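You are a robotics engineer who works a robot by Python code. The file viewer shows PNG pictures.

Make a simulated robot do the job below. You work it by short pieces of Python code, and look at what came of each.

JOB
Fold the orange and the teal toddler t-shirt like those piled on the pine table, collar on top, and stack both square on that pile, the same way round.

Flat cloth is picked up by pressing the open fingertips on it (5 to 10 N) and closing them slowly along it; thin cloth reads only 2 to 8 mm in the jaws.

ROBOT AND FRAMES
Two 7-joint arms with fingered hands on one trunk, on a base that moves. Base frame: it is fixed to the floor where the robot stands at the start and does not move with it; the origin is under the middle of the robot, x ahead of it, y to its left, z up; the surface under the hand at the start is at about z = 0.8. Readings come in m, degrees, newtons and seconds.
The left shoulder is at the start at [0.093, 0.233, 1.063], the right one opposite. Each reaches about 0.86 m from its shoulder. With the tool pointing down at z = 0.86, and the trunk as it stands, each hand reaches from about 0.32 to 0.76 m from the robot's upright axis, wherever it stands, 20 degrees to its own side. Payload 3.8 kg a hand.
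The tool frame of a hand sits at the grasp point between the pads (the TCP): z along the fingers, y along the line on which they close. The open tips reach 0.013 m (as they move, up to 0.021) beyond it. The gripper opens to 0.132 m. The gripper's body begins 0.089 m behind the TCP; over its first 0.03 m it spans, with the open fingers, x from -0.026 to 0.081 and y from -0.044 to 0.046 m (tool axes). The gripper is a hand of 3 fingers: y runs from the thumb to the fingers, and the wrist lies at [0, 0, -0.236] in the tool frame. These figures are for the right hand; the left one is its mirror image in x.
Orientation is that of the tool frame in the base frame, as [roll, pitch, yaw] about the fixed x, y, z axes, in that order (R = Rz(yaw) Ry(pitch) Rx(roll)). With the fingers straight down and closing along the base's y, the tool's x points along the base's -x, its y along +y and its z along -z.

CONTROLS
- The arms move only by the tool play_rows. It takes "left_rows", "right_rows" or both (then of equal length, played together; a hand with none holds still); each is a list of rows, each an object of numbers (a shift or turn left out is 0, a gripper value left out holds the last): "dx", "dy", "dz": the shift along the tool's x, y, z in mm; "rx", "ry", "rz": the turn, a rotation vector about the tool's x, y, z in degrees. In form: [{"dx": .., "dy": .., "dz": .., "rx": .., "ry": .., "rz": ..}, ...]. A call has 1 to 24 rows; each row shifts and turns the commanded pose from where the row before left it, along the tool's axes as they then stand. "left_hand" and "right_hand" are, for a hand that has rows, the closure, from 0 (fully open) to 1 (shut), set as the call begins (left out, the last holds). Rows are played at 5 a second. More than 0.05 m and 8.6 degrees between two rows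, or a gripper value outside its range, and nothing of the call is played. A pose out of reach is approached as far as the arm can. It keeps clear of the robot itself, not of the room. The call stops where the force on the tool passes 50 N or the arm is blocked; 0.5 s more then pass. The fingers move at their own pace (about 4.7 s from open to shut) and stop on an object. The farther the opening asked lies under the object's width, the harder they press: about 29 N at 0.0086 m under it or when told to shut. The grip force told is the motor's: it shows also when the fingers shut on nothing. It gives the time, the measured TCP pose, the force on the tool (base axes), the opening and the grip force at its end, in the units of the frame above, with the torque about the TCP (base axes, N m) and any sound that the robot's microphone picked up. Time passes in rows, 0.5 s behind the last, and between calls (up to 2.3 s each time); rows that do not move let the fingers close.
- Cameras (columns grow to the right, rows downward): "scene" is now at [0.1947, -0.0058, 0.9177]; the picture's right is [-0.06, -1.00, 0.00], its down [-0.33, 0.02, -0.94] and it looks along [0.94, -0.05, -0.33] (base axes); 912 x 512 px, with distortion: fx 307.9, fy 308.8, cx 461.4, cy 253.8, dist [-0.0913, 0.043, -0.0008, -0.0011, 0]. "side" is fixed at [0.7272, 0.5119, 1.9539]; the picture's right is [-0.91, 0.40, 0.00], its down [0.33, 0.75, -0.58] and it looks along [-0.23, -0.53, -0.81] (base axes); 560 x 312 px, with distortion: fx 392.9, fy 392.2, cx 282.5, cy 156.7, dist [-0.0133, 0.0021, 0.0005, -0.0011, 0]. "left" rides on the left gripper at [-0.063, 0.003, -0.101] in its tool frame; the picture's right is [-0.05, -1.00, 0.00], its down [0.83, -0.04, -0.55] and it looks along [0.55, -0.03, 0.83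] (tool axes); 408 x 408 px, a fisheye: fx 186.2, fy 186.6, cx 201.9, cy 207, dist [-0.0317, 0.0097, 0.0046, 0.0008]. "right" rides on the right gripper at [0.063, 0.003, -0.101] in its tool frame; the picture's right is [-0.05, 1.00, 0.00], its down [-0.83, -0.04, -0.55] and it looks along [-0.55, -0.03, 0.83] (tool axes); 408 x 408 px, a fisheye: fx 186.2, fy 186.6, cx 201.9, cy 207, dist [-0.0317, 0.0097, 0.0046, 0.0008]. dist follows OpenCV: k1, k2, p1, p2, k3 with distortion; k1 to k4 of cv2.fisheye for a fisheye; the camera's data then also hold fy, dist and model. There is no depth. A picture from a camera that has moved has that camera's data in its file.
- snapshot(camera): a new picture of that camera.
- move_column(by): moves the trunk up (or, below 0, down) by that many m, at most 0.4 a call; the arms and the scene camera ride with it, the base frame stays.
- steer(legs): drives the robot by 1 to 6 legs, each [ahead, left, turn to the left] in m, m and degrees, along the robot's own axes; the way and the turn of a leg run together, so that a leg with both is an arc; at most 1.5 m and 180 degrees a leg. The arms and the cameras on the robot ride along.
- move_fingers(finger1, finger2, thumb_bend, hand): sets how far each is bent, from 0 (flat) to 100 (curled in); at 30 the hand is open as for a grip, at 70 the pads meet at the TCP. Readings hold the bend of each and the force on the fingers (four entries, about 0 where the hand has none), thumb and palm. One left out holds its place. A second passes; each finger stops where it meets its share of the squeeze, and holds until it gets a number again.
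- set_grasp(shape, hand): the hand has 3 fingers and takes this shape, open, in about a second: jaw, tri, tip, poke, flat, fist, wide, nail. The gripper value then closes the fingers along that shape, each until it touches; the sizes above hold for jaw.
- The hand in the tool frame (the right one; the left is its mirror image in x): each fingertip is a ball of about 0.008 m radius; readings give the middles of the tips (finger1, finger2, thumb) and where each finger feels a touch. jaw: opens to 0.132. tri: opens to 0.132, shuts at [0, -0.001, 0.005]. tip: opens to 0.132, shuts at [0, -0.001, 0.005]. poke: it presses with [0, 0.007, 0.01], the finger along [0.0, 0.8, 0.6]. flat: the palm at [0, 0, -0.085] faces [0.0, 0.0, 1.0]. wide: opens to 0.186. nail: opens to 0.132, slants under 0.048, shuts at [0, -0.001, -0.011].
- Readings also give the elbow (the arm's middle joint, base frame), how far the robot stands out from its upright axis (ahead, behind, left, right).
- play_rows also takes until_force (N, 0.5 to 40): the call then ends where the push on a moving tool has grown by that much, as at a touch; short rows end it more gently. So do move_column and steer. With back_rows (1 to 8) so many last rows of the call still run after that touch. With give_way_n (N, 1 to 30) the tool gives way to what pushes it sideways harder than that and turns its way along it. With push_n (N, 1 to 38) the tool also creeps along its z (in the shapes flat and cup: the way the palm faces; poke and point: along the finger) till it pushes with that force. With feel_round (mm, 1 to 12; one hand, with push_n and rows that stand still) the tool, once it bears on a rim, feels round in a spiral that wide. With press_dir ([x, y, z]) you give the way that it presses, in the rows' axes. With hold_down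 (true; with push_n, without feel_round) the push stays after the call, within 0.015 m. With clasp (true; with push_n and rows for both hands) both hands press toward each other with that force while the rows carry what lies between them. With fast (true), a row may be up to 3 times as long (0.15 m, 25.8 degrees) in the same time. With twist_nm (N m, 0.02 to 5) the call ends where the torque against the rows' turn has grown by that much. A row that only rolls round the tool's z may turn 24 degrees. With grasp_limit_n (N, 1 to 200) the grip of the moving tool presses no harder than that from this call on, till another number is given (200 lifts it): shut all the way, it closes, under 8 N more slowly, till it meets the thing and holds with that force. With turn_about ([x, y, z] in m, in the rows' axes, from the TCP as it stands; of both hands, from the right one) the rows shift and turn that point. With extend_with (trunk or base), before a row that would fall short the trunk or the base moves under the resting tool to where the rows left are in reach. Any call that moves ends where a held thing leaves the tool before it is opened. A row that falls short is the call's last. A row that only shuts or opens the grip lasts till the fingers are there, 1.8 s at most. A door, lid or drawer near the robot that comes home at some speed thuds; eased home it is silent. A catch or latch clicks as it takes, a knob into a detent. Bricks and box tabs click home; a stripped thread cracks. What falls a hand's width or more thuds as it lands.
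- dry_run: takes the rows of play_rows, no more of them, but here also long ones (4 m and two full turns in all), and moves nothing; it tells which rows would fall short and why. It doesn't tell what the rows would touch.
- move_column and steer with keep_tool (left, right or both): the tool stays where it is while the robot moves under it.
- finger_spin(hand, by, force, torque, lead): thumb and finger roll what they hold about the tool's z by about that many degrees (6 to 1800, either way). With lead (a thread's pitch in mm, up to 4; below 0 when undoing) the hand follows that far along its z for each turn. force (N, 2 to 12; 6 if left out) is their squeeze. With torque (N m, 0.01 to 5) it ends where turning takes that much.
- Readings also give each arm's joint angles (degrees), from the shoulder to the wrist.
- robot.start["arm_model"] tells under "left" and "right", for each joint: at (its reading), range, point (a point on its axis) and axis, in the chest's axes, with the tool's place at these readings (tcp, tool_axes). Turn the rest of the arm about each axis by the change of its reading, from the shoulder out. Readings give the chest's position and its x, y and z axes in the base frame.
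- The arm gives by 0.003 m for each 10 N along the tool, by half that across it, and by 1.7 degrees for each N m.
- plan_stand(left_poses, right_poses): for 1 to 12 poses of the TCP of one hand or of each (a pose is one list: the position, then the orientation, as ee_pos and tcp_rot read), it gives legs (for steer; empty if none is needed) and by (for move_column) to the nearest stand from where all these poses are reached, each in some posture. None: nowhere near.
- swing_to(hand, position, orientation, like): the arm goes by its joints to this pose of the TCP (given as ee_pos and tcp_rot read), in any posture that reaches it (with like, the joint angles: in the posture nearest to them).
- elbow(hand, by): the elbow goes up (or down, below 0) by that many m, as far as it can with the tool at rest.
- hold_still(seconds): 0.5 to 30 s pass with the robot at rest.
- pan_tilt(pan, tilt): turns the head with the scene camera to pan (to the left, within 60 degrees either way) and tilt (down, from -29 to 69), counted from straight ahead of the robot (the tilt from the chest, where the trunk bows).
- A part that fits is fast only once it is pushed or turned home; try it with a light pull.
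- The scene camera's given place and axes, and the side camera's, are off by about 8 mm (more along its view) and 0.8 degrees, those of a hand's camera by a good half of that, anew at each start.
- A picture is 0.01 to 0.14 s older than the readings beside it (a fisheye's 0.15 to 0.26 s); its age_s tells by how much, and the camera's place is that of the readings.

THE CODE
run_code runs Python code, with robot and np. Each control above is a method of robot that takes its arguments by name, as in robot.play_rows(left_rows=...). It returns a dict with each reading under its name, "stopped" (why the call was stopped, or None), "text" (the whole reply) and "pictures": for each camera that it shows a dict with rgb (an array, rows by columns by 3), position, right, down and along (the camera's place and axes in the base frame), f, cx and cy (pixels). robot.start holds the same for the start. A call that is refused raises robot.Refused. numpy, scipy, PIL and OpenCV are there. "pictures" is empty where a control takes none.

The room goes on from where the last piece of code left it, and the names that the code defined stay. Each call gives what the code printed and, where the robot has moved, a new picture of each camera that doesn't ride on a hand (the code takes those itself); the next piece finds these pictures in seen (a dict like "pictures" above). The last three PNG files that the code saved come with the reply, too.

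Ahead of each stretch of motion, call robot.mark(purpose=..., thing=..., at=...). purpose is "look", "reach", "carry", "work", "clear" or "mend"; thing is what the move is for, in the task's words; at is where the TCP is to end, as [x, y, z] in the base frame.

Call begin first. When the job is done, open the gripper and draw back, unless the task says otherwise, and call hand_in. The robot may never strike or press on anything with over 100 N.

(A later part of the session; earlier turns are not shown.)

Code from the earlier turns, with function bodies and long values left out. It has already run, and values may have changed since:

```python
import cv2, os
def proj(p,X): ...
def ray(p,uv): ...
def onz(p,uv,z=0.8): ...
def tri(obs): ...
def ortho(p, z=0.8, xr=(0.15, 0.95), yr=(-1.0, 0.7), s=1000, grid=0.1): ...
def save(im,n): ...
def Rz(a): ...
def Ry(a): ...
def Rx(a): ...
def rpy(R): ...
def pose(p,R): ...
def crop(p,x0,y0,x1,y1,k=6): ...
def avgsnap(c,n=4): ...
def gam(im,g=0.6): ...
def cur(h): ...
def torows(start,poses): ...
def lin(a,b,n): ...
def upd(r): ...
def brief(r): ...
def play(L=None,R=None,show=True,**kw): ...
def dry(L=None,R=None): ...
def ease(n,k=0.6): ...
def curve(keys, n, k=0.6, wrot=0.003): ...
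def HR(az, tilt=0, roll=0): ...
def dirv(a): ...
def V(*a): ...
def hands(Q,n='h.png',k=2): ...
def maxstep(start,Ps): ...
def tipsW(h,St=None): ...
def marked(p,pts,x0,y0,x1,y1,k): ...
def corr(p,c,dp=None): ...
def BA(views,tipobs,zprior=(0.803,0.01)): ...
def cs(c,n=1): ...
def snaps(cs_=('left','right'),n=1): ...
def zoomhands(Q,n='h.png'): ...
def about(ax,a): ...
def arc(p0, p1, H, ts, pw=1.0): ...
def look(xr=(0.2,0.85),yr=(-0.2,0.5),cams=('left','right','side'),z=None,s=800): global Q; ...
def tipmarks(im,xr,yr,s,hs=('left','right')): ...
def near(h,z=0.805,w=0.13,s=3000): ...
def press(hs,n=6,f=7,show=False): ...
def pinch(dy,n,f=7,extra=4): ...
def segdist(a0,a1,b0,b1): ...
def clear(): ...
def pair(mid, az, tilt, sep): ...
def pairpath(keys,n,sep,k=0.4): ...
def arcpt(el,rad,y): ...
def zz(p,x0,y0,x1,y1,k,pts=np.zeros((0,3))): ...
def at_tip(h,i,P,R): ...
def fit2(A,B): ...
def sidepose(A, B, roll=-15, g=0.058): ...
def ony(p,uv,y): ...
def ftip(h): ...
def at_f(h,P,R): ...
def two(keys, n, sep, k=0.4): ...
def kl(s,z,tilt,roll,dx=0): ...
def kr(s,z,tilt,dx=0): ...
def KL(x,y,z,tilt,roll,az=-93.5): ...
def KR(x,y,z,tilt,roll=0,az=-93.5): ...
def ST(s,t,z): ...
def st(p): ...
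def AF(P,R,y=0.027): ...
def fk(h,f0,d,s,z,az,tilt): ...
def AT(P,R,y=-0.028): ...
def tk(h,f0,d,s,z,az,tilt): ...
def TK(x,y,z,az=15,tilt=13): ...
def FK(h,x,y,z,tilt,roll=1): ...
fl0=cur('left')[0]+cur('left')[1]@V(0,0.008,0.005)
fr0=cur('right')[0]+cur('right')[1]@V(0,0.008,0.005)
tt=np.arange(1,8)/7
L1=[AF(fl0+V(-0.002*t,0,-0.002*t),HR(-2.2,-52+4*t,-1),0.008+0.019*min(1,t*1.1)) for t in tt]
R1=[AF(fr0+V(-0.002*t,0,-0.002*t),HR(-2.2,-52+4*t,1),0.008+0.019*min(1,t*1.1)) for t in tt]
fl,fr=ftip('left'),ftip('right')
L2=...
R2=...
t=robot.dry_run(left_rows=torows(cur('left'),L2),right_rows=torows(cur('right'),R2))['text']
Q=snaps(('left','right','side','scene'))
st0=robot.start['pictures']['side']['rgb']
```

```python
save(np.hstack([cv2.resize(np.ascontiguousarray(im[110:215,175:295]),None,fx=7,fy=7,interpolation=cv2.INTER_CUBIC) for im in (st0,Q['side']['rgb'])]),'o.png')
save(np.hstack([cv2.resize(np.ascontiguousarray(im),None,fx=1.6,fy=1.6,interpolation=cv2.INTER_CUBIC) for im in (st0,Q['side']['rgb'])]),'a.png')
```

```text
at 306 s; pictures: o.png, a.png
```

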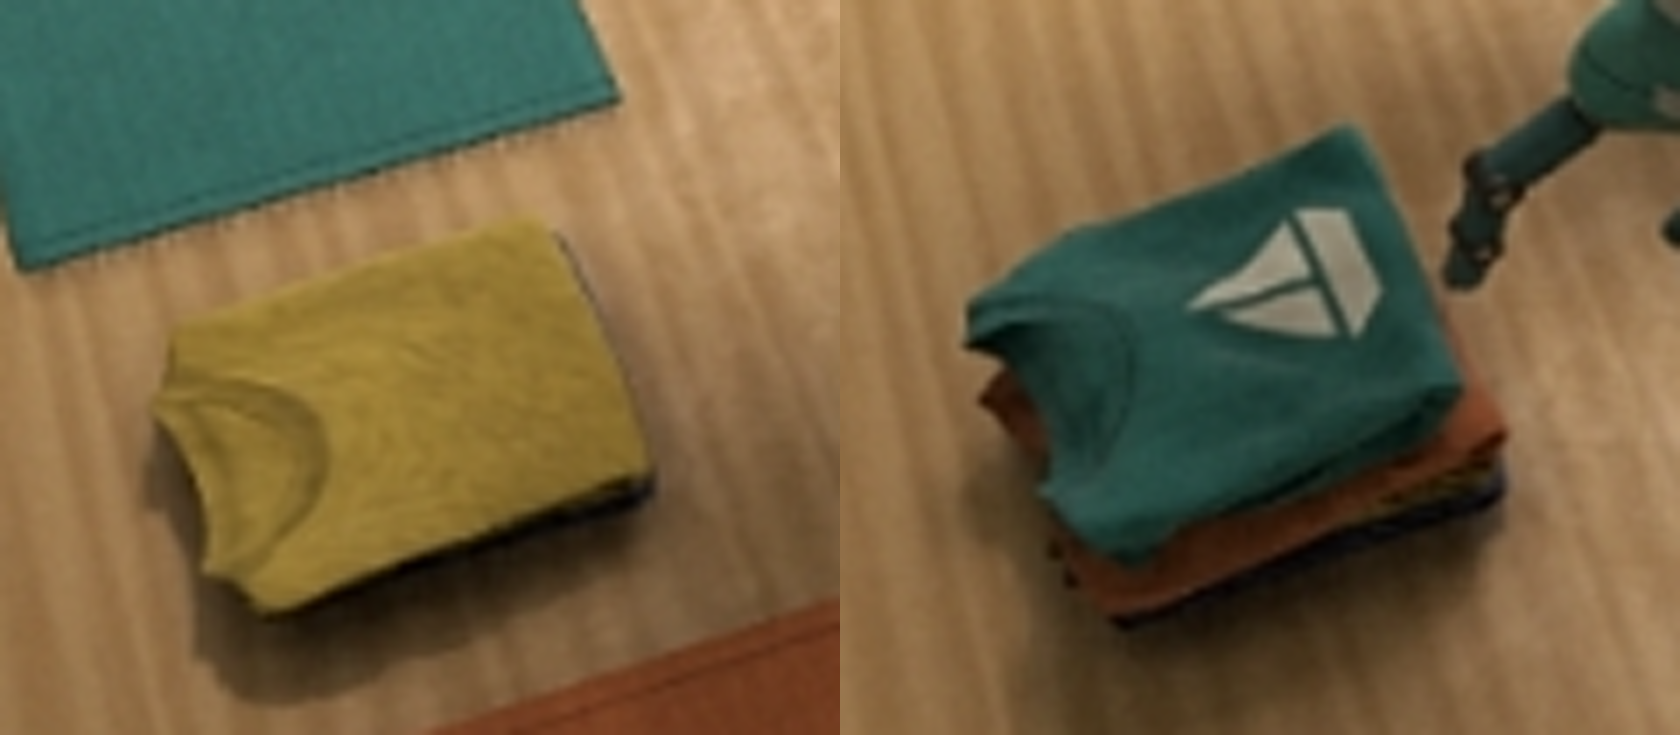

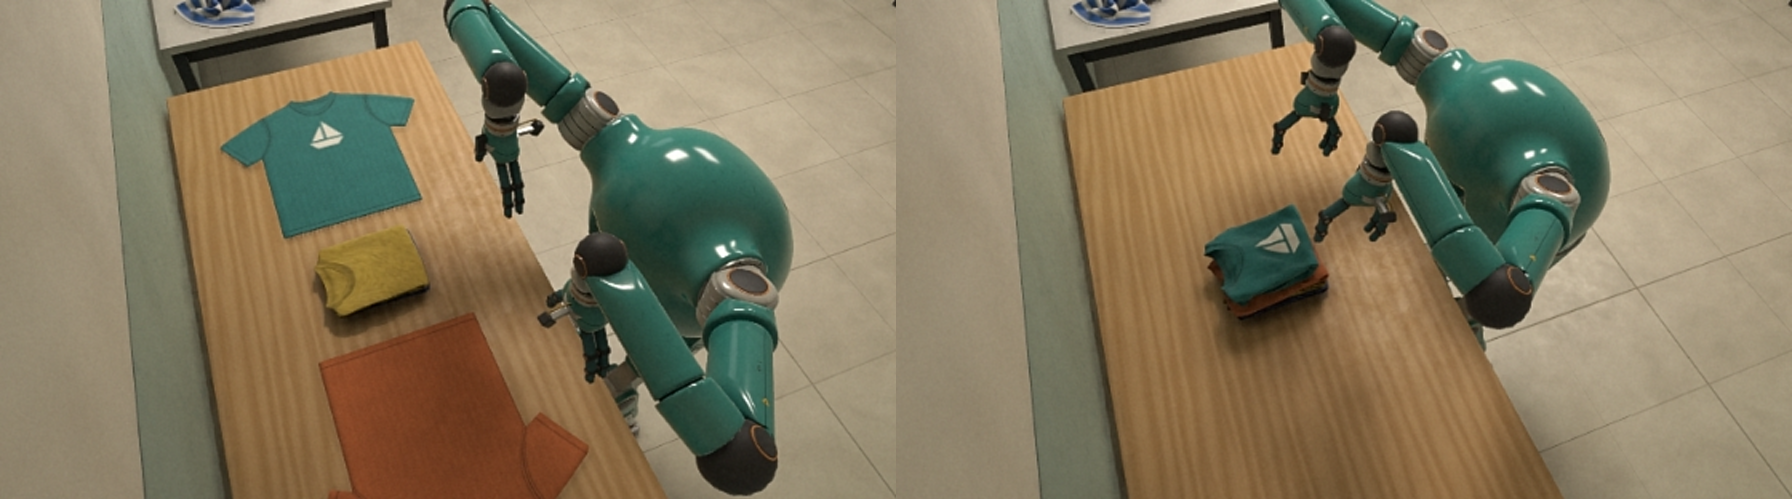

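Request:
hand_in()

```text
Handed in.
```

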